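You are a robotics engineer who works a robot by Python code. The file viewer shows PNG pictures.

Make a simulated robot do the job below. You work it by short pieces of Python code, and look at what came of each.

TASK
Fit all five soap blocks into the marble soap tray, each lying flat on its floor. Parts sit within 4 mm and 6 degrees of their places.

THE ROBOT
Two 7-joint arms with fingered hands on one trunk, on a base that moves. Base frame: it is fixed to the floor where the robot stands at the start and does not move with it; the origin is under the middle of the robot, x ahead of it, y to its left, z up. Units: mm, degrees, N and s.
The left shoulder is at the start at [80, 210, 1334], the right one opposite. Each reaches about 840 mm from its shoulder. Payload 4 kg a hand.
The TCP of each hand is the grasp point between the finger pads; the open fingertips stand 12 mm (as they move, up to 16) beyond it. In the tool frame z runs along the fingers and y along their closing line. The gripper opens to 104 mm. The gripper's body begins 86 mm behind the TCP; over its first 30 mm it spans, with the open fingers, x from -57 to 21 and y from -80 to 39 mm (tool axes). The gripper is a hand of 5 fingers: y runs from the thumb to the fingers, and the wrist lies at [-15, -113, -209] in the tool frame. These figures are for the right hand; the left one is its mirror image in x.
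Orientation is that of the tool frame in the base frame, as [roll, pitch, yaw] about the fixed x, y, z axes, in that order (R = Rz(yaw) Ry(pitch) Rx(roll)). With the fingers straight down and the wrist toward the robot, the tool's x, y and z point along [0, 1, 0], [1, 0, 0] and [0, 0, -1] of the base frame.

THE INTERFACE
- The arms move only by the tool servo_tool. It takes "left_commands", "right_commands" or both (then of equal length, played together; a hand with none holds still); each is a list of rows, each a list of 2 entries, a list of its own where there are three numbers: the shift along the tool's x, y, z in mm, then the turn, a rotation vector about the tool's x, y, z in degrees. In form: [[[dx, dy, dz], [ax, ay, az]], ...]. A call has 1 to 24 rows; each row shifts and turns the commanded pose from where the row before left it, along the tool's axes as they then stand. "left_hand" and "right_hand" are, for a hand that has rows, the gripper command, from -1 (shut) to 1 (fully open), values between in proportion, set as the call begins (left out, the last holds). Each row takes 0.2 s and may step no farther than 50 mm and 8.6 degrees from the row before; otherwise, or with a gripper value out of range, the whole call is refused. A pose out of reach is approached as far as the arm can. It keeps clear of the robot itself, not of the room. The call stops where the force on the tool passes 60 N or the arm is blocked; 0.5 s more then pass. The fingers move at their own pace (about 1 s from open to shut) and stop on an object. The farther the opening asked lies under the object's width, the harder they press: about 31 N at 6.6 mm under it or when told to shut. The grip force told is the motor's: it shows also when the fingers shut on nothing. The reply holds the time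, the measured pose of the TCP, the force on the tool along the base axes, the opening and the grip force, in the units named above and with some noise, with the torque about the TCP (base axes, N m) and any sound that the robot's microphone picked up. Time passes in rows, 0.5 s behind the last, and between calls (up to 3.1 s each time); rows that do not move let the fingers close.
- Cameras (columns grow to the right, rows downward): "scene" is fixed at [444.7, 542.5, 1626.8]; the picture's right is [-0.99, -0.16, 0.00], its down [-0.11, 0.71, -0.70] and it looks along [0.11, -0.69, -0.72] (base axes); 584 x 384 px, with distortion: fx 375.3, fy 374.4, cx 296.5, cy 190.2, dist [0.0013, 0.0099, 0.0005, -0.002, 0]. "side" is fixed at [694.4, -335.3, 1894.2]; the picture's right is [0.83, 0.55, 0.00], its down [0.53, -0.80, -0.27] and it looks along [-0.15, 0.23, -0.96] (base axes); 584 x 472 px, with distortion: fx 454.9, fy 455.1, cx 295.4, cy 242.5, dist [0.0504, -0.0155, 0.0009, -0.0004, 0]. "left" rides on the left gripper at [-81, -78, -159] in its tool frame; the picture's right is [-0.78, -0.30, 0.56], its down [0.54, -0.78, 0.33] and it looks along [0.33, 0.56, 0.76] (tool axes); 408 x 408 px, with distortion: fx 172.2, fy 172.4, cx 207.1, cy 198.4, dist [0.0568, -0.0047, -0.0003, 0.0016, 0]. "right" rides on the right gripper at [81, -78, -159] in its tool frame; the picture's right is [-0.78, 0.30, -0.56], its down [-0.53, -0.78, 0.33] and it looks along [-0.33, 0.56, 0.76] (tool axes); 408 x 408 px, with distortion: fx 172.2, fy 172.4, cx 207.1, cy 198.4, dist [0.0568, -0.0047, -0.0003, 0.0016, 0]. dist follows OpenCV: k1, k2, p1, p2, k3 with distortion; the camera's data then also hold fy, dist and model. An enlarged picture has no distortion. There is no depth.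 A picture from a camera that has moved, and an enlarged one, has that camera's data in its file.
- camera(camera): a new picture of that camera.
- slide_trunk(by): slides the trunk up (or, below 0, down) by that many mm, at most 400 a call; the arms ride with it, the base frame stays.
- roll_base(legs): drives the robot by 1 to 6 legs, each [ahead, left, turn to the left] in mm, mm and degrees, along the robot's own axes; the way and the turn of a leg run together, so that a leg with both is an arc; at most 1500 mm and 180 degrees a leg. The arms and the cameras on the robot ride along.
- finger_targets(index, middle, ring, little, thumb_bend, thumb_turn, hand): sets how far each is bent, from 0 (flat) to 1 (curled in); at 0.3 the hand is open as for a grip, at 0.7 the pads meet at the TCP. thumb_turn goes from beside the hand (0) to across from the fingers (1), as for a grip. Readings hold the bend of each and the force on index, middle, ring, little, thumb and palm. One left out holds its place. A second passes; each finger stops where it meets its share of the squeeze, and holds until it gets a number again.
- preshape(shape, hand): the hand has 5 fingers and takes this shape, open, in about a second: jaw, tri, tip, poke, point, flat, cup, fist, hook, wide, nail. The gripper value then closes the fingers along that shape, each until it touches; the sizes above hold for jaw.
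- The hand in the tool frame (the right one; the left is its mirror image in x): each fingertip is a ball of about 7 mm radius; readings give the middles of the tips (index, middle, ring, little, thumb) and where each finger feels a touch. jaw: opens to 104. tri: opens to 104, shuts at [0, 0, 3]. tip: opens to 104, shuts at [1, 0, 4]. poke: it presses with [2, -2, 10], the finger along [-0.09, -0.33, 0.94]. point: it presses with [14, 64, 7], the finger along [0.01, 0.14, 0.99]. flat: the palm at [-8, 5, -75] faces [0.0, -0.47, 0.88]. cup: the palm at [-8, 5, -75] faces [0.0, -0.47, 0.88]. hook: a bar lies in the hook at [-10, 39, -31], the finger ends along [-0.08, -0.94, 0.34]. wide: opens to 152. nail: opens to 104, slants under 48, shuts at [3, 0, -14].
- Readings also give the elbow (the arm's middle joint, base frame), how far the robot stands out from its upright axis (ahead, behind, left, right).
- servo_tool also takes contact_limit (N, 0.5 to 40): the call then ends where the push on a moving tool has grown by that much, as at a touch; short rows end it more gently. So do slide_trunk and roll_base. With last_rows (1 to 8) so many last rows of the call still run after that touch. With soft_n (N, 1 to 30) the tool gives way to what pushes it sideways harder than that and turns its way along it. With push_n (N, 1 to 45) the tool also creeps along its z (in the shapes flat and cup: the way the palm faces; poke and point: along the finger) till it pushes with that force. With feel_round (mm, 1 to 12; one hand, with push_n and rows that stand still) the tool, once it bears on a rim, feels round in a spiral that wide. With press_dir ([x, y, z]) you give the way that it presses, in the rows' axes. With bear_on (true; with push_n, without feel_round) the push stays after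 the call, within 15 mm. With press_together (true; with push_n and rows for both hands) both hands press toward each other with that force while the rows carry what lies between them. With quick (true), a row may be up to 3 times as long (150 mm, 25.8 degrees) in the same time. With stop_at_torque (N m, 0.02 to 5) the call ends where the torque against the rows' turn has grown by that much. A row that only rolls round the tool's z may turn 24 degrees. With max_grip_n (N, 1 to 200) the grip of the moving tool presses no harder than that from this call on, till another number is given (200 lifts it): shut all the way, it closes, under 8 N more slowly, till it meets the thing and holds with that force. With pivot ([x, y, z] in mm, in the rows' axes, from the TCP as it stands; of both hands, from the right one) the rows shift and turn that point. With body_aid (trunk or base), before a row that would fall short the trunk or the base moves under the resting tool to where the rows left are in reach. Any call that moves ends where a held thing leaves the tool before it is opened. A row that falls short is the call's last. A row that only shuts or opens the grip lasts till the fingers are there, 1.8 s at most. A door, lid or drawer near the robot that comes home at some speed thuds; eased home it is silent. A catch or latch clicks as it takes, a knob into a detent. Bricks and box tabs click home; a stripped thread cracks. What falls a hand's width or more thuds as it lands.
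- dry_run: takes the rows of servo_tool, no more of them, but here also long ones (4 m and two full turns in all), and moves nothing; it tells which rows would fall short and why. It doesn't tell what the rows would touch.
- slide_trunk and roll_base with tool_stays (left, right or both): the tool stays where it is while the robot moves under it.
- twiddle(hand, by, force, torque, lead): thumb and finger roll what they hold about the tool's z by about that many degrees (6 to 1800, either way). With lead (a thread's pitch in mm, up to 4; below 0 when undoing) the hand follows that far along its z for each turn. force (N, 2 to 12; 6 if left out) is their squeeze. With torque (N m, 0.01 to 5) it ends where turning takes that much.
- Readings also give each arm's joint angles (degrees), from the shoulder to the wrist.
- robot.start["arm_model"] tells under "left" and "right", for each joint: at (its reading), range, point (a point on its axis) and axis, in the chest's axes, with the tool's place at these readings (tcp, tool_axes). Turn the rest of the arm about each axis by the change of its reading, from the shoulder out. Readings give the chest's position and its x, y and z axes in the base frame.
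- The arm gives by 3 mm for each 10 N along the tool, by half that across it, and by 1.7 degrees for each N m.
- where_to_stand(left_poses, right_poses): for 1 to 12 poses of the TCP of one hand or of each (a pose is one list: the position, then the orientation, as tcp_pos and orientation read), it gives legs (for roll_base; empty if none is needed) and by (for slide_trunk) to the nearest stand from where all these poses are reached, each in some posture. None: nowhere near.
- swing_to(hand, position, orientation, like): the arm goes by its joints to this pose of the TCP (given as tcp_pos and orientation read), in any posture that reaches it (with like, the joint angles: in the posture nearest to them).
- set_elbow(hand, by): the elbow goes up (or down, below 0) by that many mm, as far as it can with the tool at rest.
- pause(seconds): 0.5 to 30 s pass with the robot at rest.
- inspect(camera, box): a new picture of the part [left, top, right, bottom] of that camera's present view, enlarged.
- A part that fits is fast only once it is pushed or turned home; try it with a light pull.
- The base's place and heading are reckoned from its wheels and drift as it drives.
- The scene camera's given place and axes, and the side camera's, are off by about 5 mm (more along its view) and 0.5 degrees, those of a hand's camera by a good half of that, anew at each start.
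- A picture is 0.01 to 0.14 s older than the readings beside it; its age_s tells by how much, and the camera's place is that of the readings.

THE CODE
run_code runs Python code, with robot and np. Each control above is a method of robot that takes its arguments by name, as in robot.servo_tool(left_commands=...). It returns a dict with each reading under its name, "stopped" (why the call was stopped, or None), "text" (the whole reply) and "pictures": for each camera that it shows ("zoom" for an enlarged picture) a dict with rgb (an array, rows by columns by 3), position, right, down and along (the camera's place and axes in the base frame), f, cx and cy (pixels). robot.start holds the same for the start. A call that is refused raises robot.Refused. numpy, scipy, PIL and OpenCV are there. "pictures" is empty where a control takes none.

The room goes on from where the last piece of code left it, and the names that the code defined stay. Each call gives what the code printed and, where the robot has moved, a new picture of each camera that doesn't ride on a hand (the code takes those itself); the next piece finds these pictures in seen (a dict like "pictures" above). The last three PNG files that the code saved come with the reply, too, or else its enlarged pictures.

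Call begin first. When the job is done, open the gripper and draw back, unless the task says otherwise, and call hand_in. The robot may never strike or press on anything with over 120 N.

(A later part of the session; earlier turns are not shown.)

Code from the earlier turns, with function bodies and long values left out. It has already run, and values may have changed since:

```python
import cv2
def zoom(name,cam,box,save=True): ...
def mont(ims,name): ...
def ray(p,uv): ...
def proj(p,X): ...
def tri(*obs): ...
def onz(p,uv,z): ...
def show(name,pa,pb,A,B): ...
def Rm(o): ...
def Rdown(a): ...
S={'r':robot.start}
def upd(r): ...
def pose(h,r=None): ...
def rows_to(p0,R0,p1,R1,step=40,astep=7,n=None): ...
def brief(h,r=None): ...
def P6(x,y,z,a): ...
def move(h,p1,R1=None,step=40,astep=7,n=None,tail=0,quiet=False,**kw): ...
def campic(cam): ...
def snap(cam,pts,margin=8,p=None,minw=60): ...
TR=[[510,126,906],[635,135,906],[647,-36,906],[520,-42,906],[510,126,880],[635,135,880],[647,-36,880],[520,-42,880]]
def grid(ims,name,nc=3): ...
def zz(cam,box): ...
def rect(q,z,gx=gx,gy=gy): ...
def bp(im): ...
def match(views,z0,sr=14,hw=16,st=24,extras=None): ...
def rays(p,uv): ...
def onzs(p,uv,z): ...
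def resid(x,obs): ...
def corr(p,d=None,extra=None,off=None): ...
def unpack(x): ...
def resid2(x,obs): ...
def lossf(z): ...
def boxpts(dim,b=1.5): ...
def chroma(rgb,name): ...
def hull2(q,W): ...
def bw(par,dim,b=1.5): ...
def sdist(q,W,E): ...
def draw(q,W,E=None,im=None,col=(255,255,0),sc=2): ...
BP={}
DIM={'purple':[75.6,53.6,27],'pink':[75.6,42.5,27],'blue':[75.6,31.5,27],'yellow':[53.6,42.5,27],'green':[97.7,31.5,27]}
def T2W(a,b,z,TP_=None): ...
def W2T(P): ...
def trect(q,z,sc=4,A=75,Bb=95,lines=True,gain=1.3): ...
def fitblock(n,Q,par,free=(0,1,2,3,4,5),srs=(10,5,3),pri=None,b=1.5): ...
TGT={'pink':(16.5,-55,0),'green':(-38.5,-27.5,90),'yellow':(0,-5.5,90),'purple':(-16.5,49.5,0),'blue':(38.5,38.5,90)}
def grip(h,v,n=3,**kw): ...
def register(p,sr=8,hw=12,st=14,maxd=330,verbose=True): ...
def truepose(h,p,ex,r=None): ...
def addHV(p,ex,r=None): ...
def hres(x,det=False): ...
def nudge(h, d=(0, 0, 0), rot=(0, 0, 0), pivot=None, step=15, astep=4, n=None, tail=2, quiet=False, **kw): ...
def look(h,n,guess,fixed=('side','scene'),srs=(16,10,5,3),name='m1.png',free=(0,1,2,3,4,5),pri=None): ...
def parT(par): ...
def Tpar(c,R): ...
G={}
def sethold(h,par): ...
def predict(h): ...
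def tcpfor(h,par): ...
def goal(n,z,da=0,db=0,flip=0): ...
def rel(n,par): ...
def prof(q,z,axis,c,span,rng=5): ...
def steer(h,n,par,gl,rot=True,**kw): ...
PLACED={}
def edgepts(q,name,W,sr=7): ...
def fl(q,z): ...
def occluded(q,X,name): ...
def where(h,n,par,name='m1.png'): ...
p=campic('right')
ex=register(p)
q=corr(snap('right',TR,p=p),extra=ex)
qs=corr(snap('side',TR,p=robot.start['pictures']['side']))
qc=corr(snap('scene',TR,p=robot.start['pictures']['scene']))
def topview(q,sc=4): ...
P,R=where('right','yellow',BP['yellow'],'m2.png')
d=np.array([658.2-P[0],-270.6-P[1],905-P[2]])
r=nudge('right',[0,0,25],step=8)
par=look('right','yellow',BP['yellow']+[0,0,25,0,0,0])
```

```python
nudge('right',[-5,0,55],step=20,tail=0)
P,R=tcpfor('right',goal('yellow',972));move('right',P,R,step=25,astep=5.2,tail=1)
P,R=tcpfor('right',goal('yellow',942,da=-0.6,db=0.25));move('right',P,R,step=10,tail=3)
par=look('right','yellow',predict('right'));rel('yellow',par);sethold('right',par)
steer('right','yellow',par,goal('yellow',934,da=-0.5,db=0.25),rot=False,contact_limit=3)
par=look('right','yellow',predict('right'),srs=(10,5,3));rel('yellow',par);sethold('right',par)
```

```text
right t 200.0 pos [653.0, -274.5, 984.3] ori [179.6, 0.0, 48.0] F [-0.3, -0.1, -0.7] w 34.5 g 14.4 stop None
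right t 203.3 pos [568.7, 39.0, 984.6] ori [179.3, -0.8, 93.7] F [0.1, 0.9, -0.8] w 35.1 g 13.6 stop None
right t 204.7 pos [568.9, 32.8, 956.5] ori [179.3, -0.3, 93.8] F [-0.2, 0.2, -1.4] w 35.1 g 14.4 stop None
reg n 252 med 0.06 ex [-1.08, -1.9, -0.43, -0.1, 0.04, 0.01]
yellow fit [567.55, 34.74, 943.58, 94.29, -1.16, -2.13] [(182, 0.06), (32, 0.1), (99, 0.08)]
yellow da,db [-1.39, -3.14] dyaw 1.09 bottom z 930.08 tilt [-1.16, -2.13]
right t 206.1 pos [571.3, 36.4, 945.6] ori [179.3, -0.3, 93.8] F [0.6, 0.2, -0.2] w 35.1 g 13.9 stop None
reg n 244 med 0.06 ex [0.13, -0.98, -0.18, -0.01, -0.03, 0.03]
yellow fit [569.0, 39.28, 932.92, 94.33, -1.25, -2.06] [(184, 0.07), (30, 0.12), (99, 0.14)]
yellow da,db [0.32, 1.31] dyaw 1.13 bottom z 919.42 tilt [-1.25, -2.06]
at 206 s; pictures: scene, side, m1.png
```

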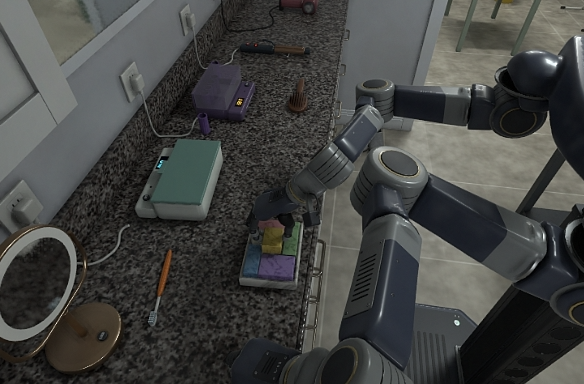

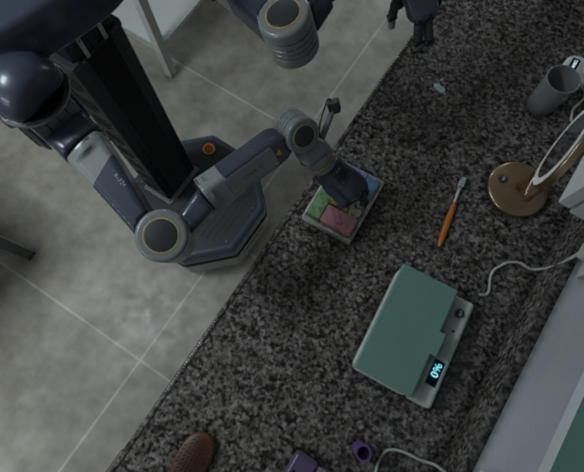

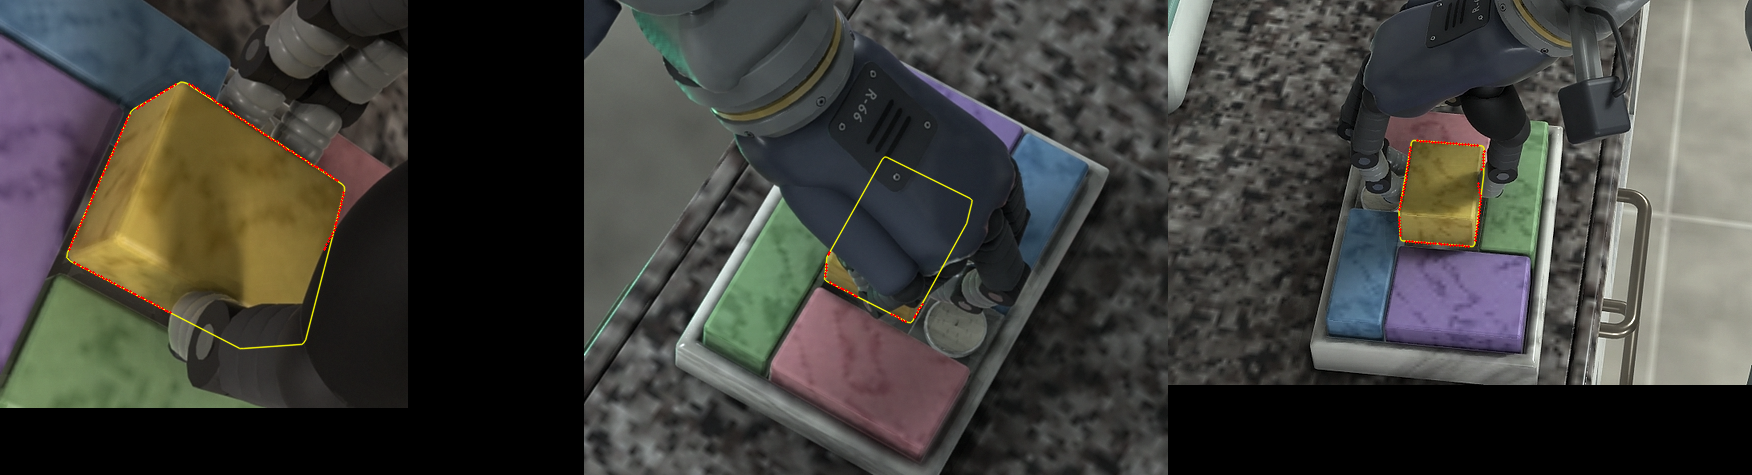

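```python
steer('right','yellow',par,goal('yellow',933,da=-0.4,db=0.5),contact_limit=3)
par=look('right','yellow',predict('right'),srs=(10,5,3));rel('yellow',par);sethold('right',par)
```

```text
right t 207.5 pos [570.6, 36.0, 945.2] ori [-179.5, 1.7, 92.9] F [0.1, -0.2, -1.7] w 35.1 g 14.1 stop None
reg n 244 med 0.06 ex [-1.14, -1.16, -0.56, -0.06, -0.1, 0.02]
yellow fit [568.42, 37.33, 932.91, 93.38, -0.12, -0.08] [(184, 0.13), (36, 0.15), (98, 0.14)]
yellow da,db [-0.37, -0.6] dyaw 0.18 bottom z 919.41 tilt [-0.12, -0.08]
at 208 s; pictures: scene, side, m1.png
```

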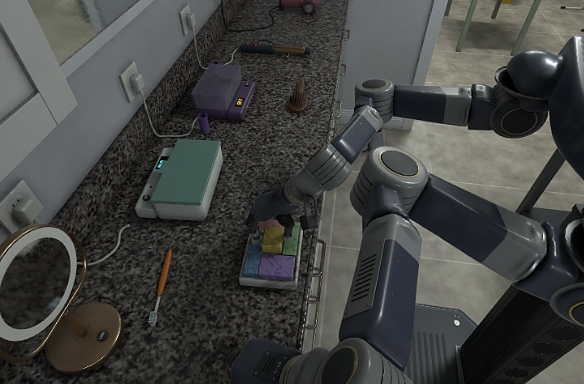

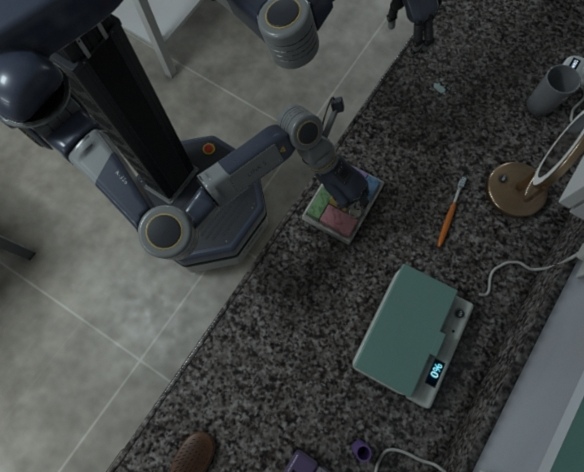

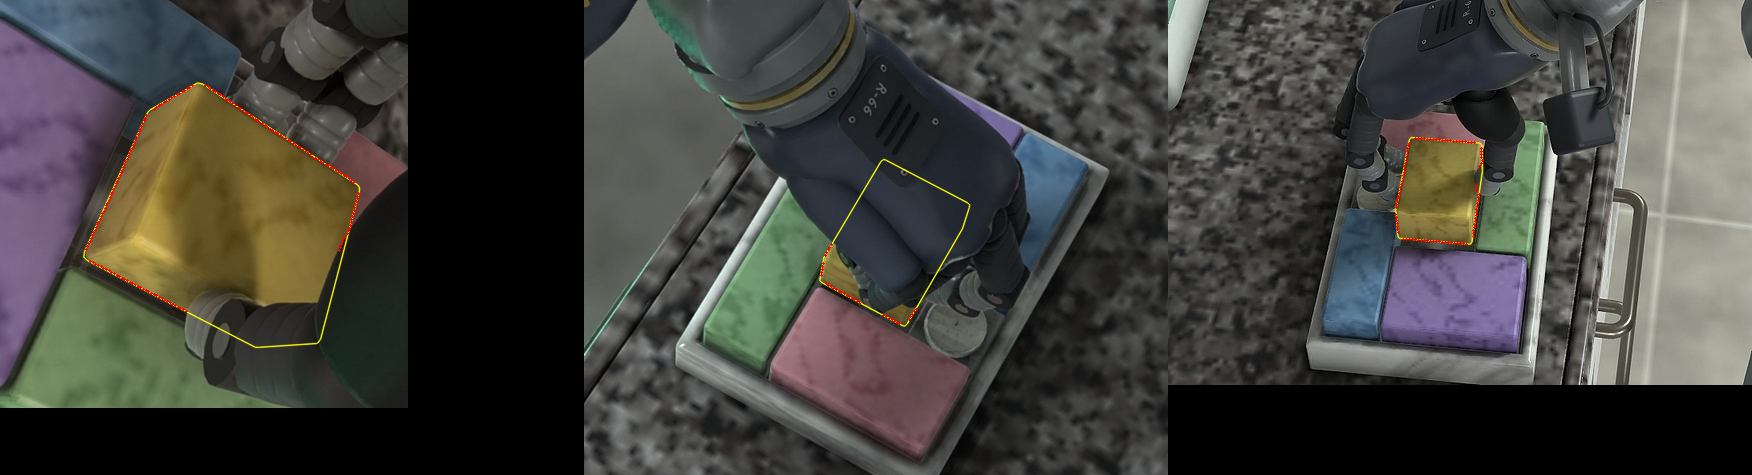

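```python
nudge('right',[0,0.7,-0.3],step=1,tail=0,contact_limit=3,quiet=True)
r=nudge('right',[0,0,-9],step=1.5,contact_limit=3);print(r['right_finger forces'],r['right_moment'])
par=look('right','yellow',predict('right'),srs=(8,5,3),pri=[2,2,2,1.5,1,1]);rel('yellow',par)
if not r['stopped']:
    sethold('right',par)
    r=nudge('right',[0,0,-11],step=1,contact_limit=2.5);print(r['right_finger forces'],r['right_moment'])
    par=look('right','yellow',predict('right'),srs=(8,5,3),pri=[2,2,2,1.5,1,1],name='m2.png');rel('yellow',par)
```

```text
right t 210.0 pos [570.4, 35.8, 937.4] ori [-179.5, 1.7, 92.9] F [-0.2, 0.2, -0.8] w 35.1 g 13.5 stop None
[6.7, 7.2, 0.0, 0.1, 14.0, 0.0] [-0.02, 0.01, 0.02]
reg n 234 med 0.06 ex [-0.12, -2.39, 0.24, -0.13, 0.01, -0.0]
yellow fit [567.9, 37.61, 923.87, 92.26, 0.04, 0.13] [(97, 0.11), (12, 0.08), (57, 0.12)]
yellow da,db [-0.88, -0.3] dyaw -0.94 bottom z 910.37 tilt [0.04, 0.13]
right t 211.7 pos [570.3, 36.9, 932.6] ori [-179.6, 1.7, 92.8] F [0.0, -0.1, -0.3] w 35.0 g 13.6 stop stopped in row 6 (right hand): the force on the tool changed by as much as was asked; the commanded pose now lies on the row's line, as far along as the tool got
[6.9, 7.5, 0.1, 0.0, 13.9, 0.0] [0.0, 0.0, 0.02]
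reg n 228 med 0.06 ex [-0.32, -1.9, -0.68, -0.01, -0.06, 0.06]
yellow fit [568.38, 37.64, 919.47, 92.57, -0.26, 0.51] [(93, 0.12), (12, 0.07), (53, 0.14)]
yellow da,db [-0.39, -0.3] dyaw -0.63 bottom z 905.97 tilt [-0.26, 0.51]
at 212 s; pictures: scene, side, m1.png, m2.png
```

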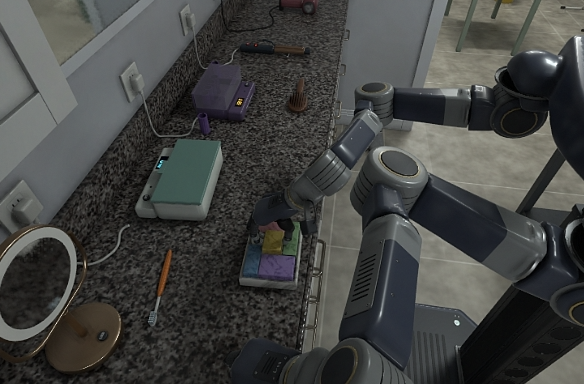

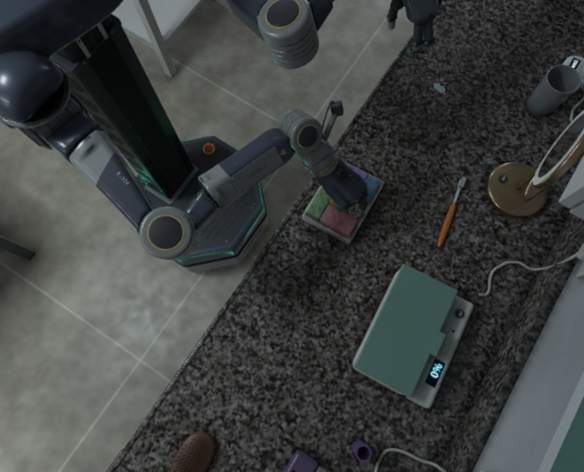

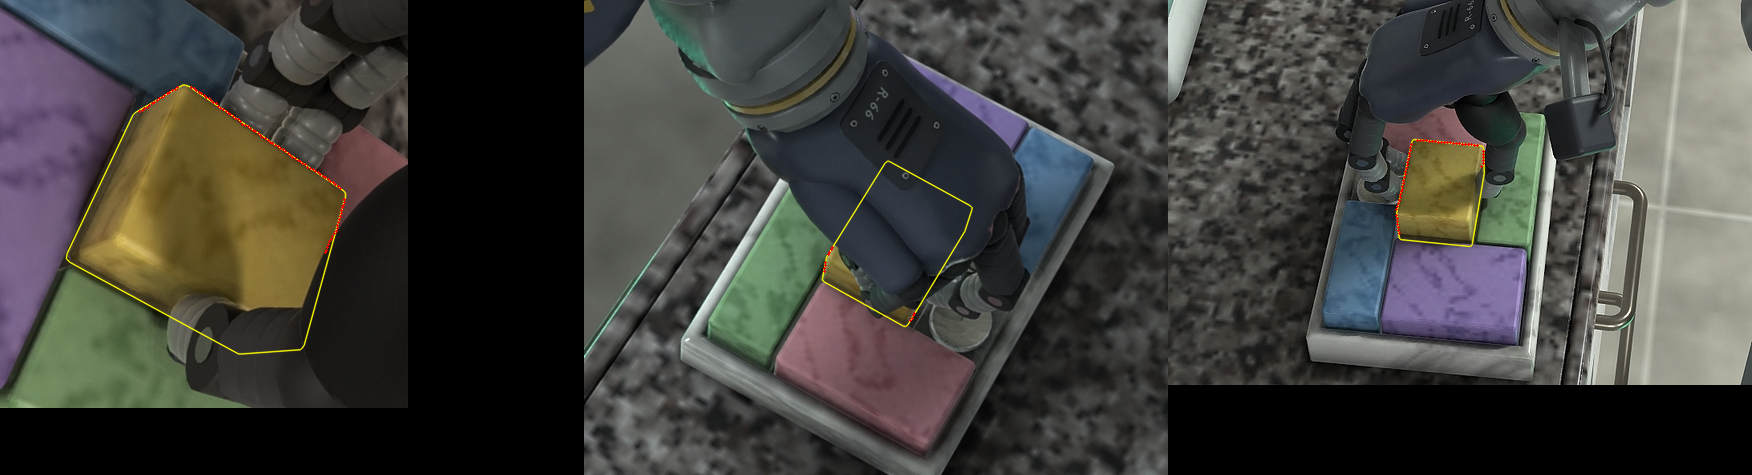

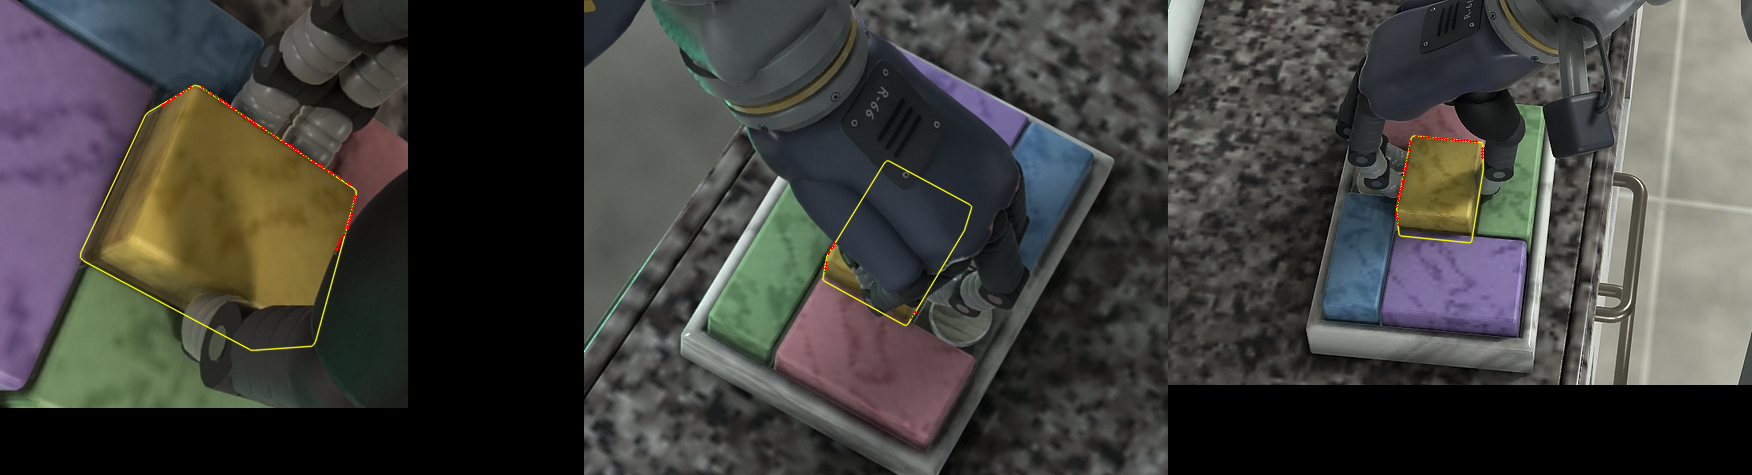

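```python
nudge('right',[-0.2,0,-1],step=0.5,tail=1,contact_limit=2.5)
r=grip('right',0.0,n=3);brief('right');print(r['text'].split('\n')[-2:])
nudge('right',[0,0,45],step=10,contact_limit=5)
move('right',[610,-90,1010],30,step=25)
p=campic('right');ex=register(p)
q=corr(snap('right',TR,p=p),extra=ex)
move('right',[540,-250,1060],10,step=30)
qs=corr(snap('side',TR,p=robot.start['pictures']['side']));qc=corr(snap('scene',TR,p=robot.start['pictures']['scene']))
grid([topview(q),topview(qs),topview(qc),trect(qs,902.5)],'m1.png',2)
grid([q['rgb'],qs['rgb'],qc['rgb']],'m2.png',3)
```

```text
right t 212.7 pos [569.8, 36.4, 932.5] ori [-179.6, 1.8, 93.0] F [0.3, 0.9, 0.8] w 35.0 g 14.0 stop None
right t 214.6 pos [570.5, 35.2, 933.5] ori [-179.6, 1.8, 93.0] F [-0.1, -0.2, 2.2] w 54.5 g 0.0 stop None
['chest position: [2.9, 0.2, 1177.3]', 'chest axes: [[1.0, 0.0, -0.0032], [0.0, 1.0, -0.0005], [0.0032, 0.0005, 1.0]]']
right t 216.9 pos [569.2, 36.3, 976.1] ori [-179.5, 1.8, 93.0] F [0.5, 0.3, 0.0] w 52.5 g 0.1 stop None
right t 218.7 pos [608.9, -92.5, 1011.9] ori [179.8, 0.0, 119.8] F [0.1, 0.8, 0.2] w 52.5 g 0.1 stop None
reg n 347 med 0.06 ex [-0.44, 0.05, 0.51, -0.04, -0.12, 0.09]
right t 221.0 pos [539.2, -247.2, 1058.4] ori [-179.9, 0.2, 99.7] F [-0.4, 0.8, 0.1] w 52.5 g 0.1 stop None
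at 221 s; pictures: scene, side, m1.png, m2.png
```

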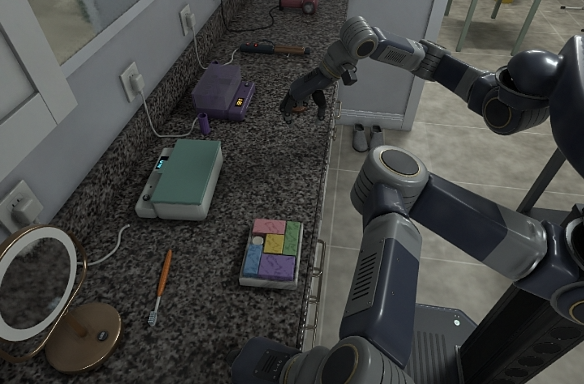

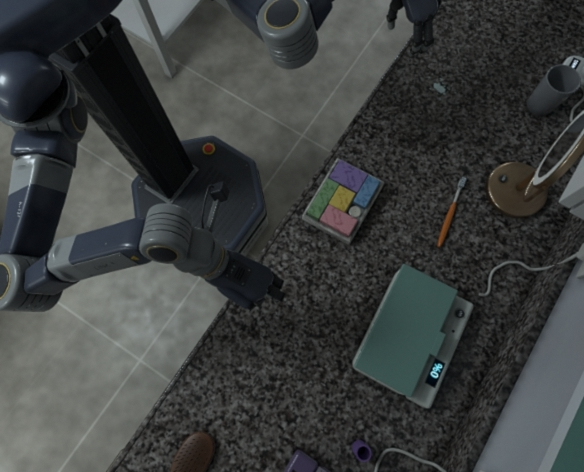

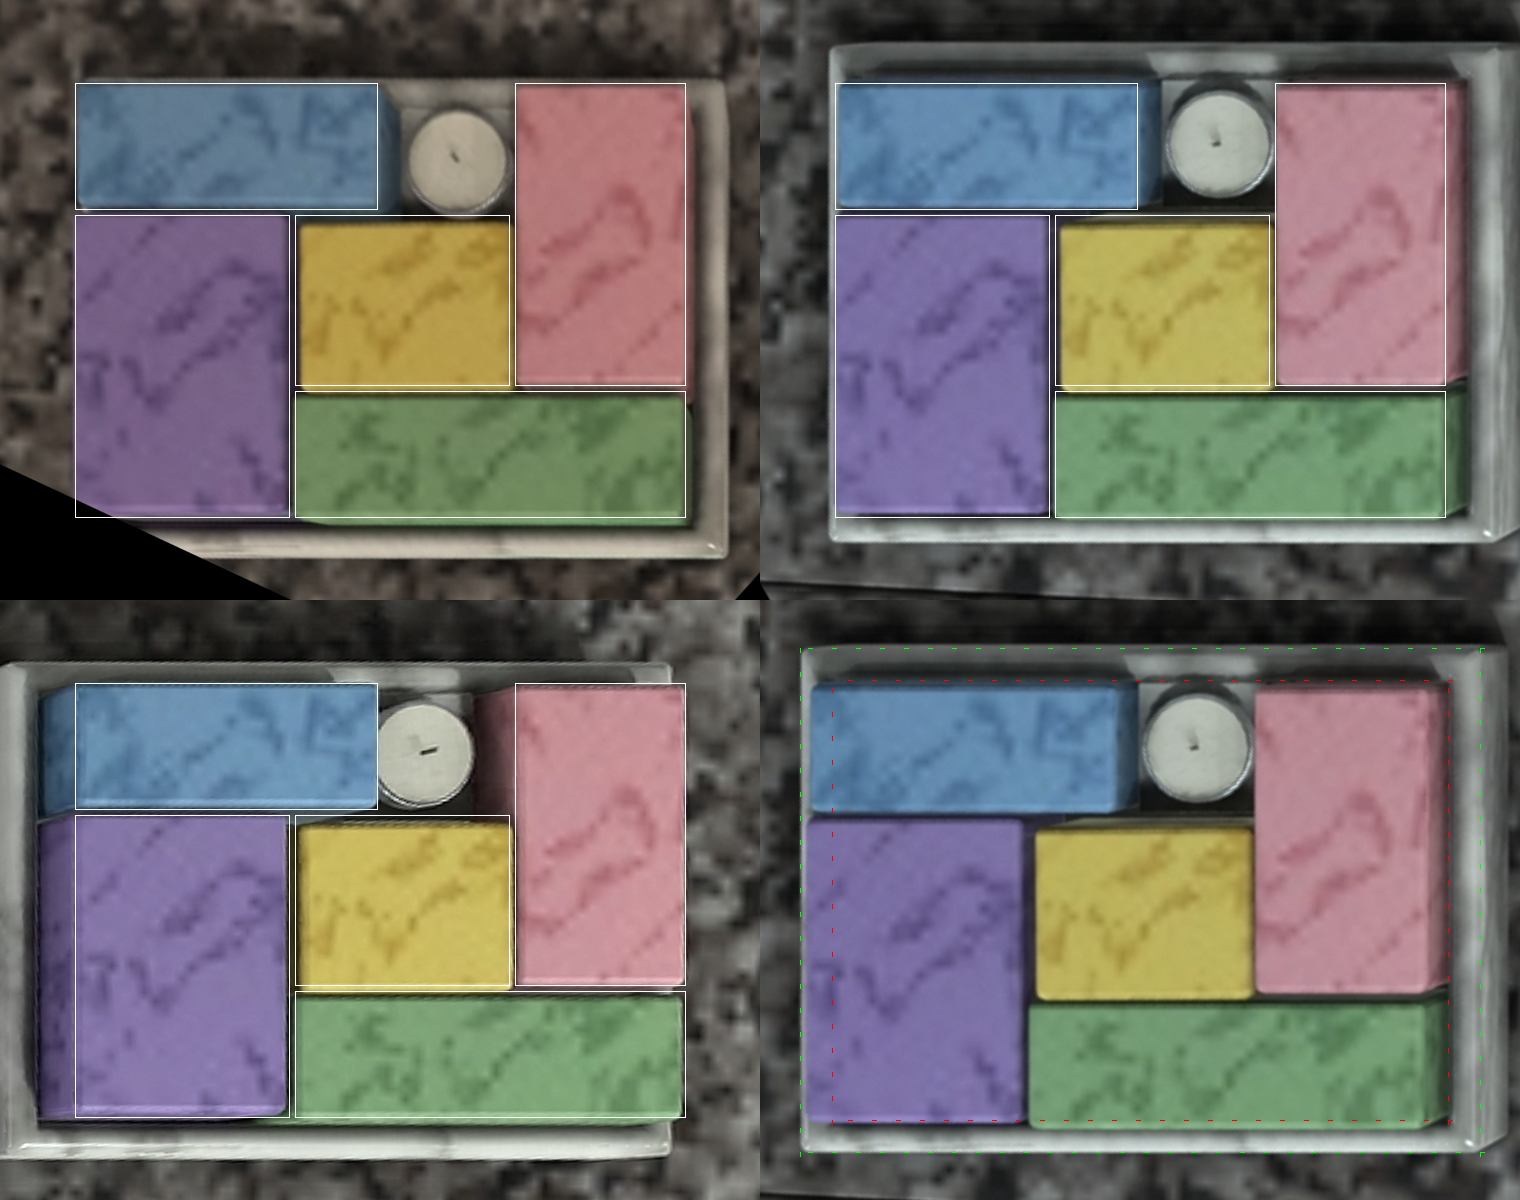

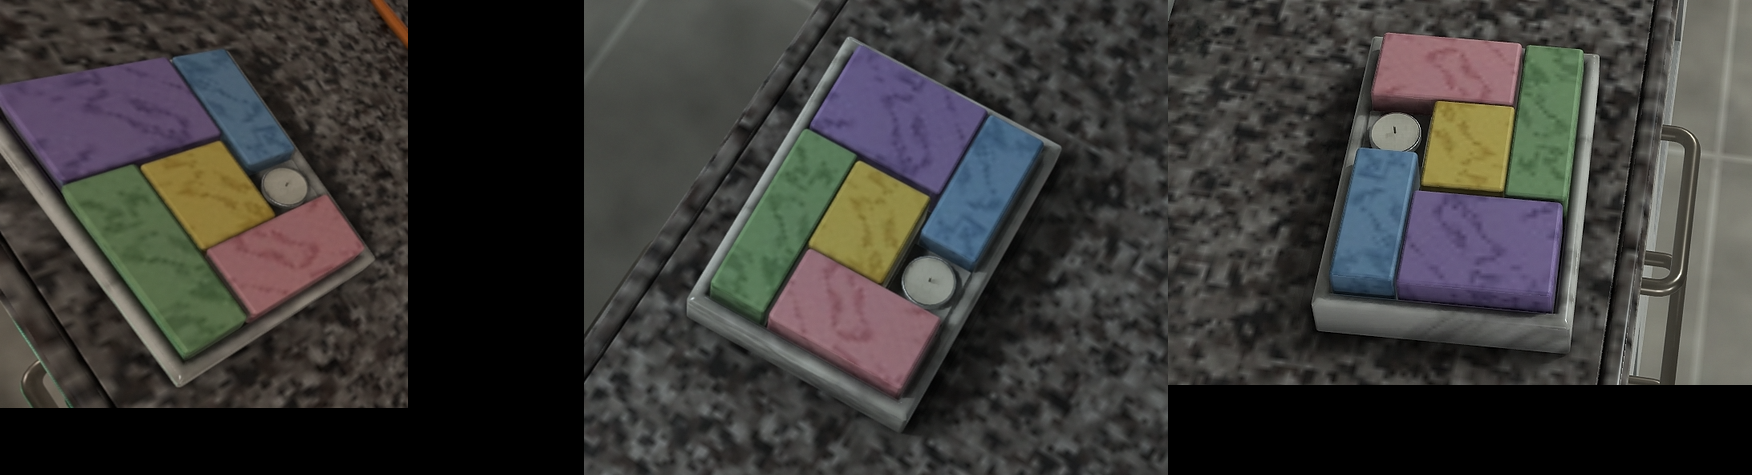

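```python
zs=np.arange(912,924,.1)
for n,(a,b,y) in TGT.items():
    h=np.array(DIM[n][:2])[::-1 if y else 1]/2-5;out=[]
    for half in (0,1):
        A=np.arange(a-h[0],a+h[0],.4);B=np.arange(b-h[1],b+h[1],.4)
        if y: B=np.array_split(B,2)[half]
        else: A=np.array_split(A,2)[half]
        aa,bb=np.meshgrid(A,B)
        c=[(fl(qs,z)*fl(qc,z)).mean() for z in zs];out.append((round(zs[np.argmax(c)],1),round(float(max(c)),2)))
    print(n,out)
grip('right',1,n=1);grip('left',1,n=1)
move('right',[500,-290,1080],0,step=25)
r=upd(robot.pause(seconds=2));brief('left');brief('right')
a0=robot.start['pictures'];ims=[]
for c in ('scene','side'):
    ims+=[a0[c]['rgb'],campic(c)['rgb']]
grid(ims,'m1.png',2)
```

```text
pink [(np.float64(918.4), 1.0), (np.float64(918.4), 0.99)]
green [(np.float64(918.4), 1.0), (np.float64(918.4), 1.0)]
yellow [(np.float64(918.4), 1.0), (np.float64(918.4), 0.99)]
purple [(np.float64(918.4), 1.0), (np.float64(918.4), 1.0)]
blue [(np.float64(918.4), 1.0), (np.float64(918.4), 1.0)]
right t 233.2 pos [503.2, -292.2, 1081.0] ori [179.9, -0.3, 90.4] F [0.1, -0.3, 0.0] w 98.0 g 0.1 stop None
left t 235.5 pos [498.7, 372.0, 1059.3] ori [-179.8, -0.3, 69.9] F [0.1, 0.1, -0.2] w 96.9 g 0.1 stop None
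right t 235.5 pos [503.5, -292.1, 1081.0] ori [-180.0, -0.3, 90.4] F [0.0, -0.9, 0.3] w 98.0 g 0.2 stop None
at 237 s; pictures: scene, side, m1.png
```

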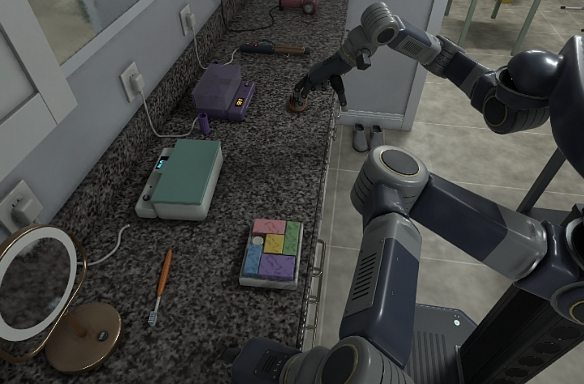

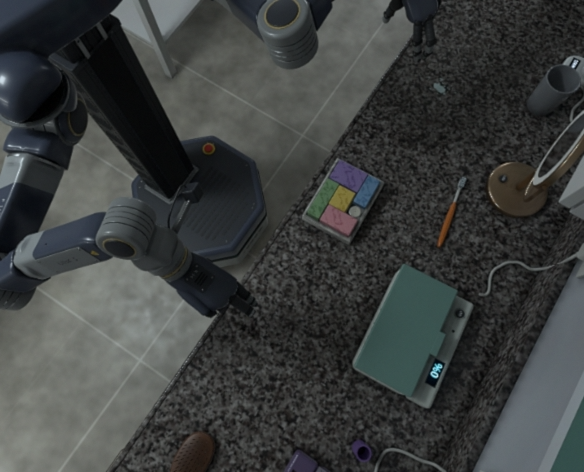

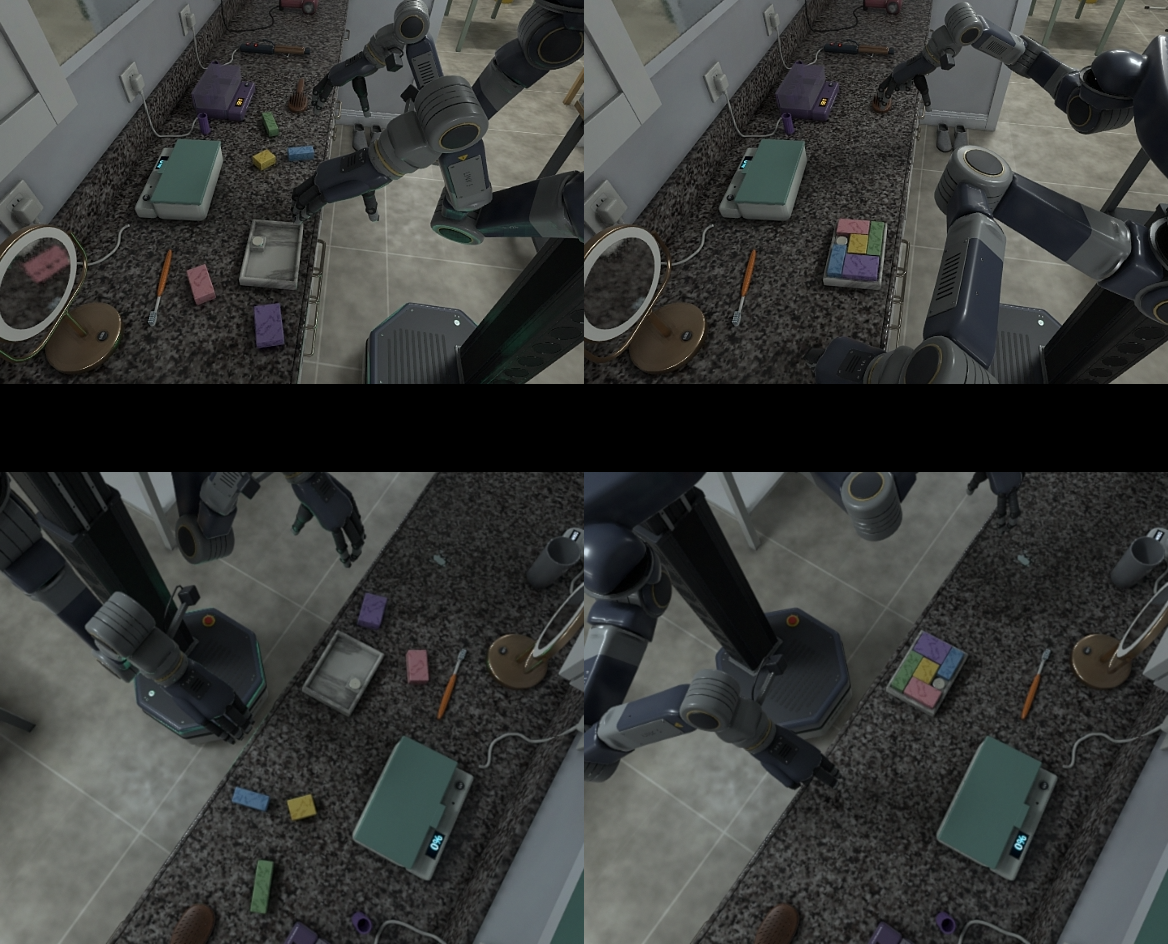

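Request:
hand_in()

```text
Handed in.
```

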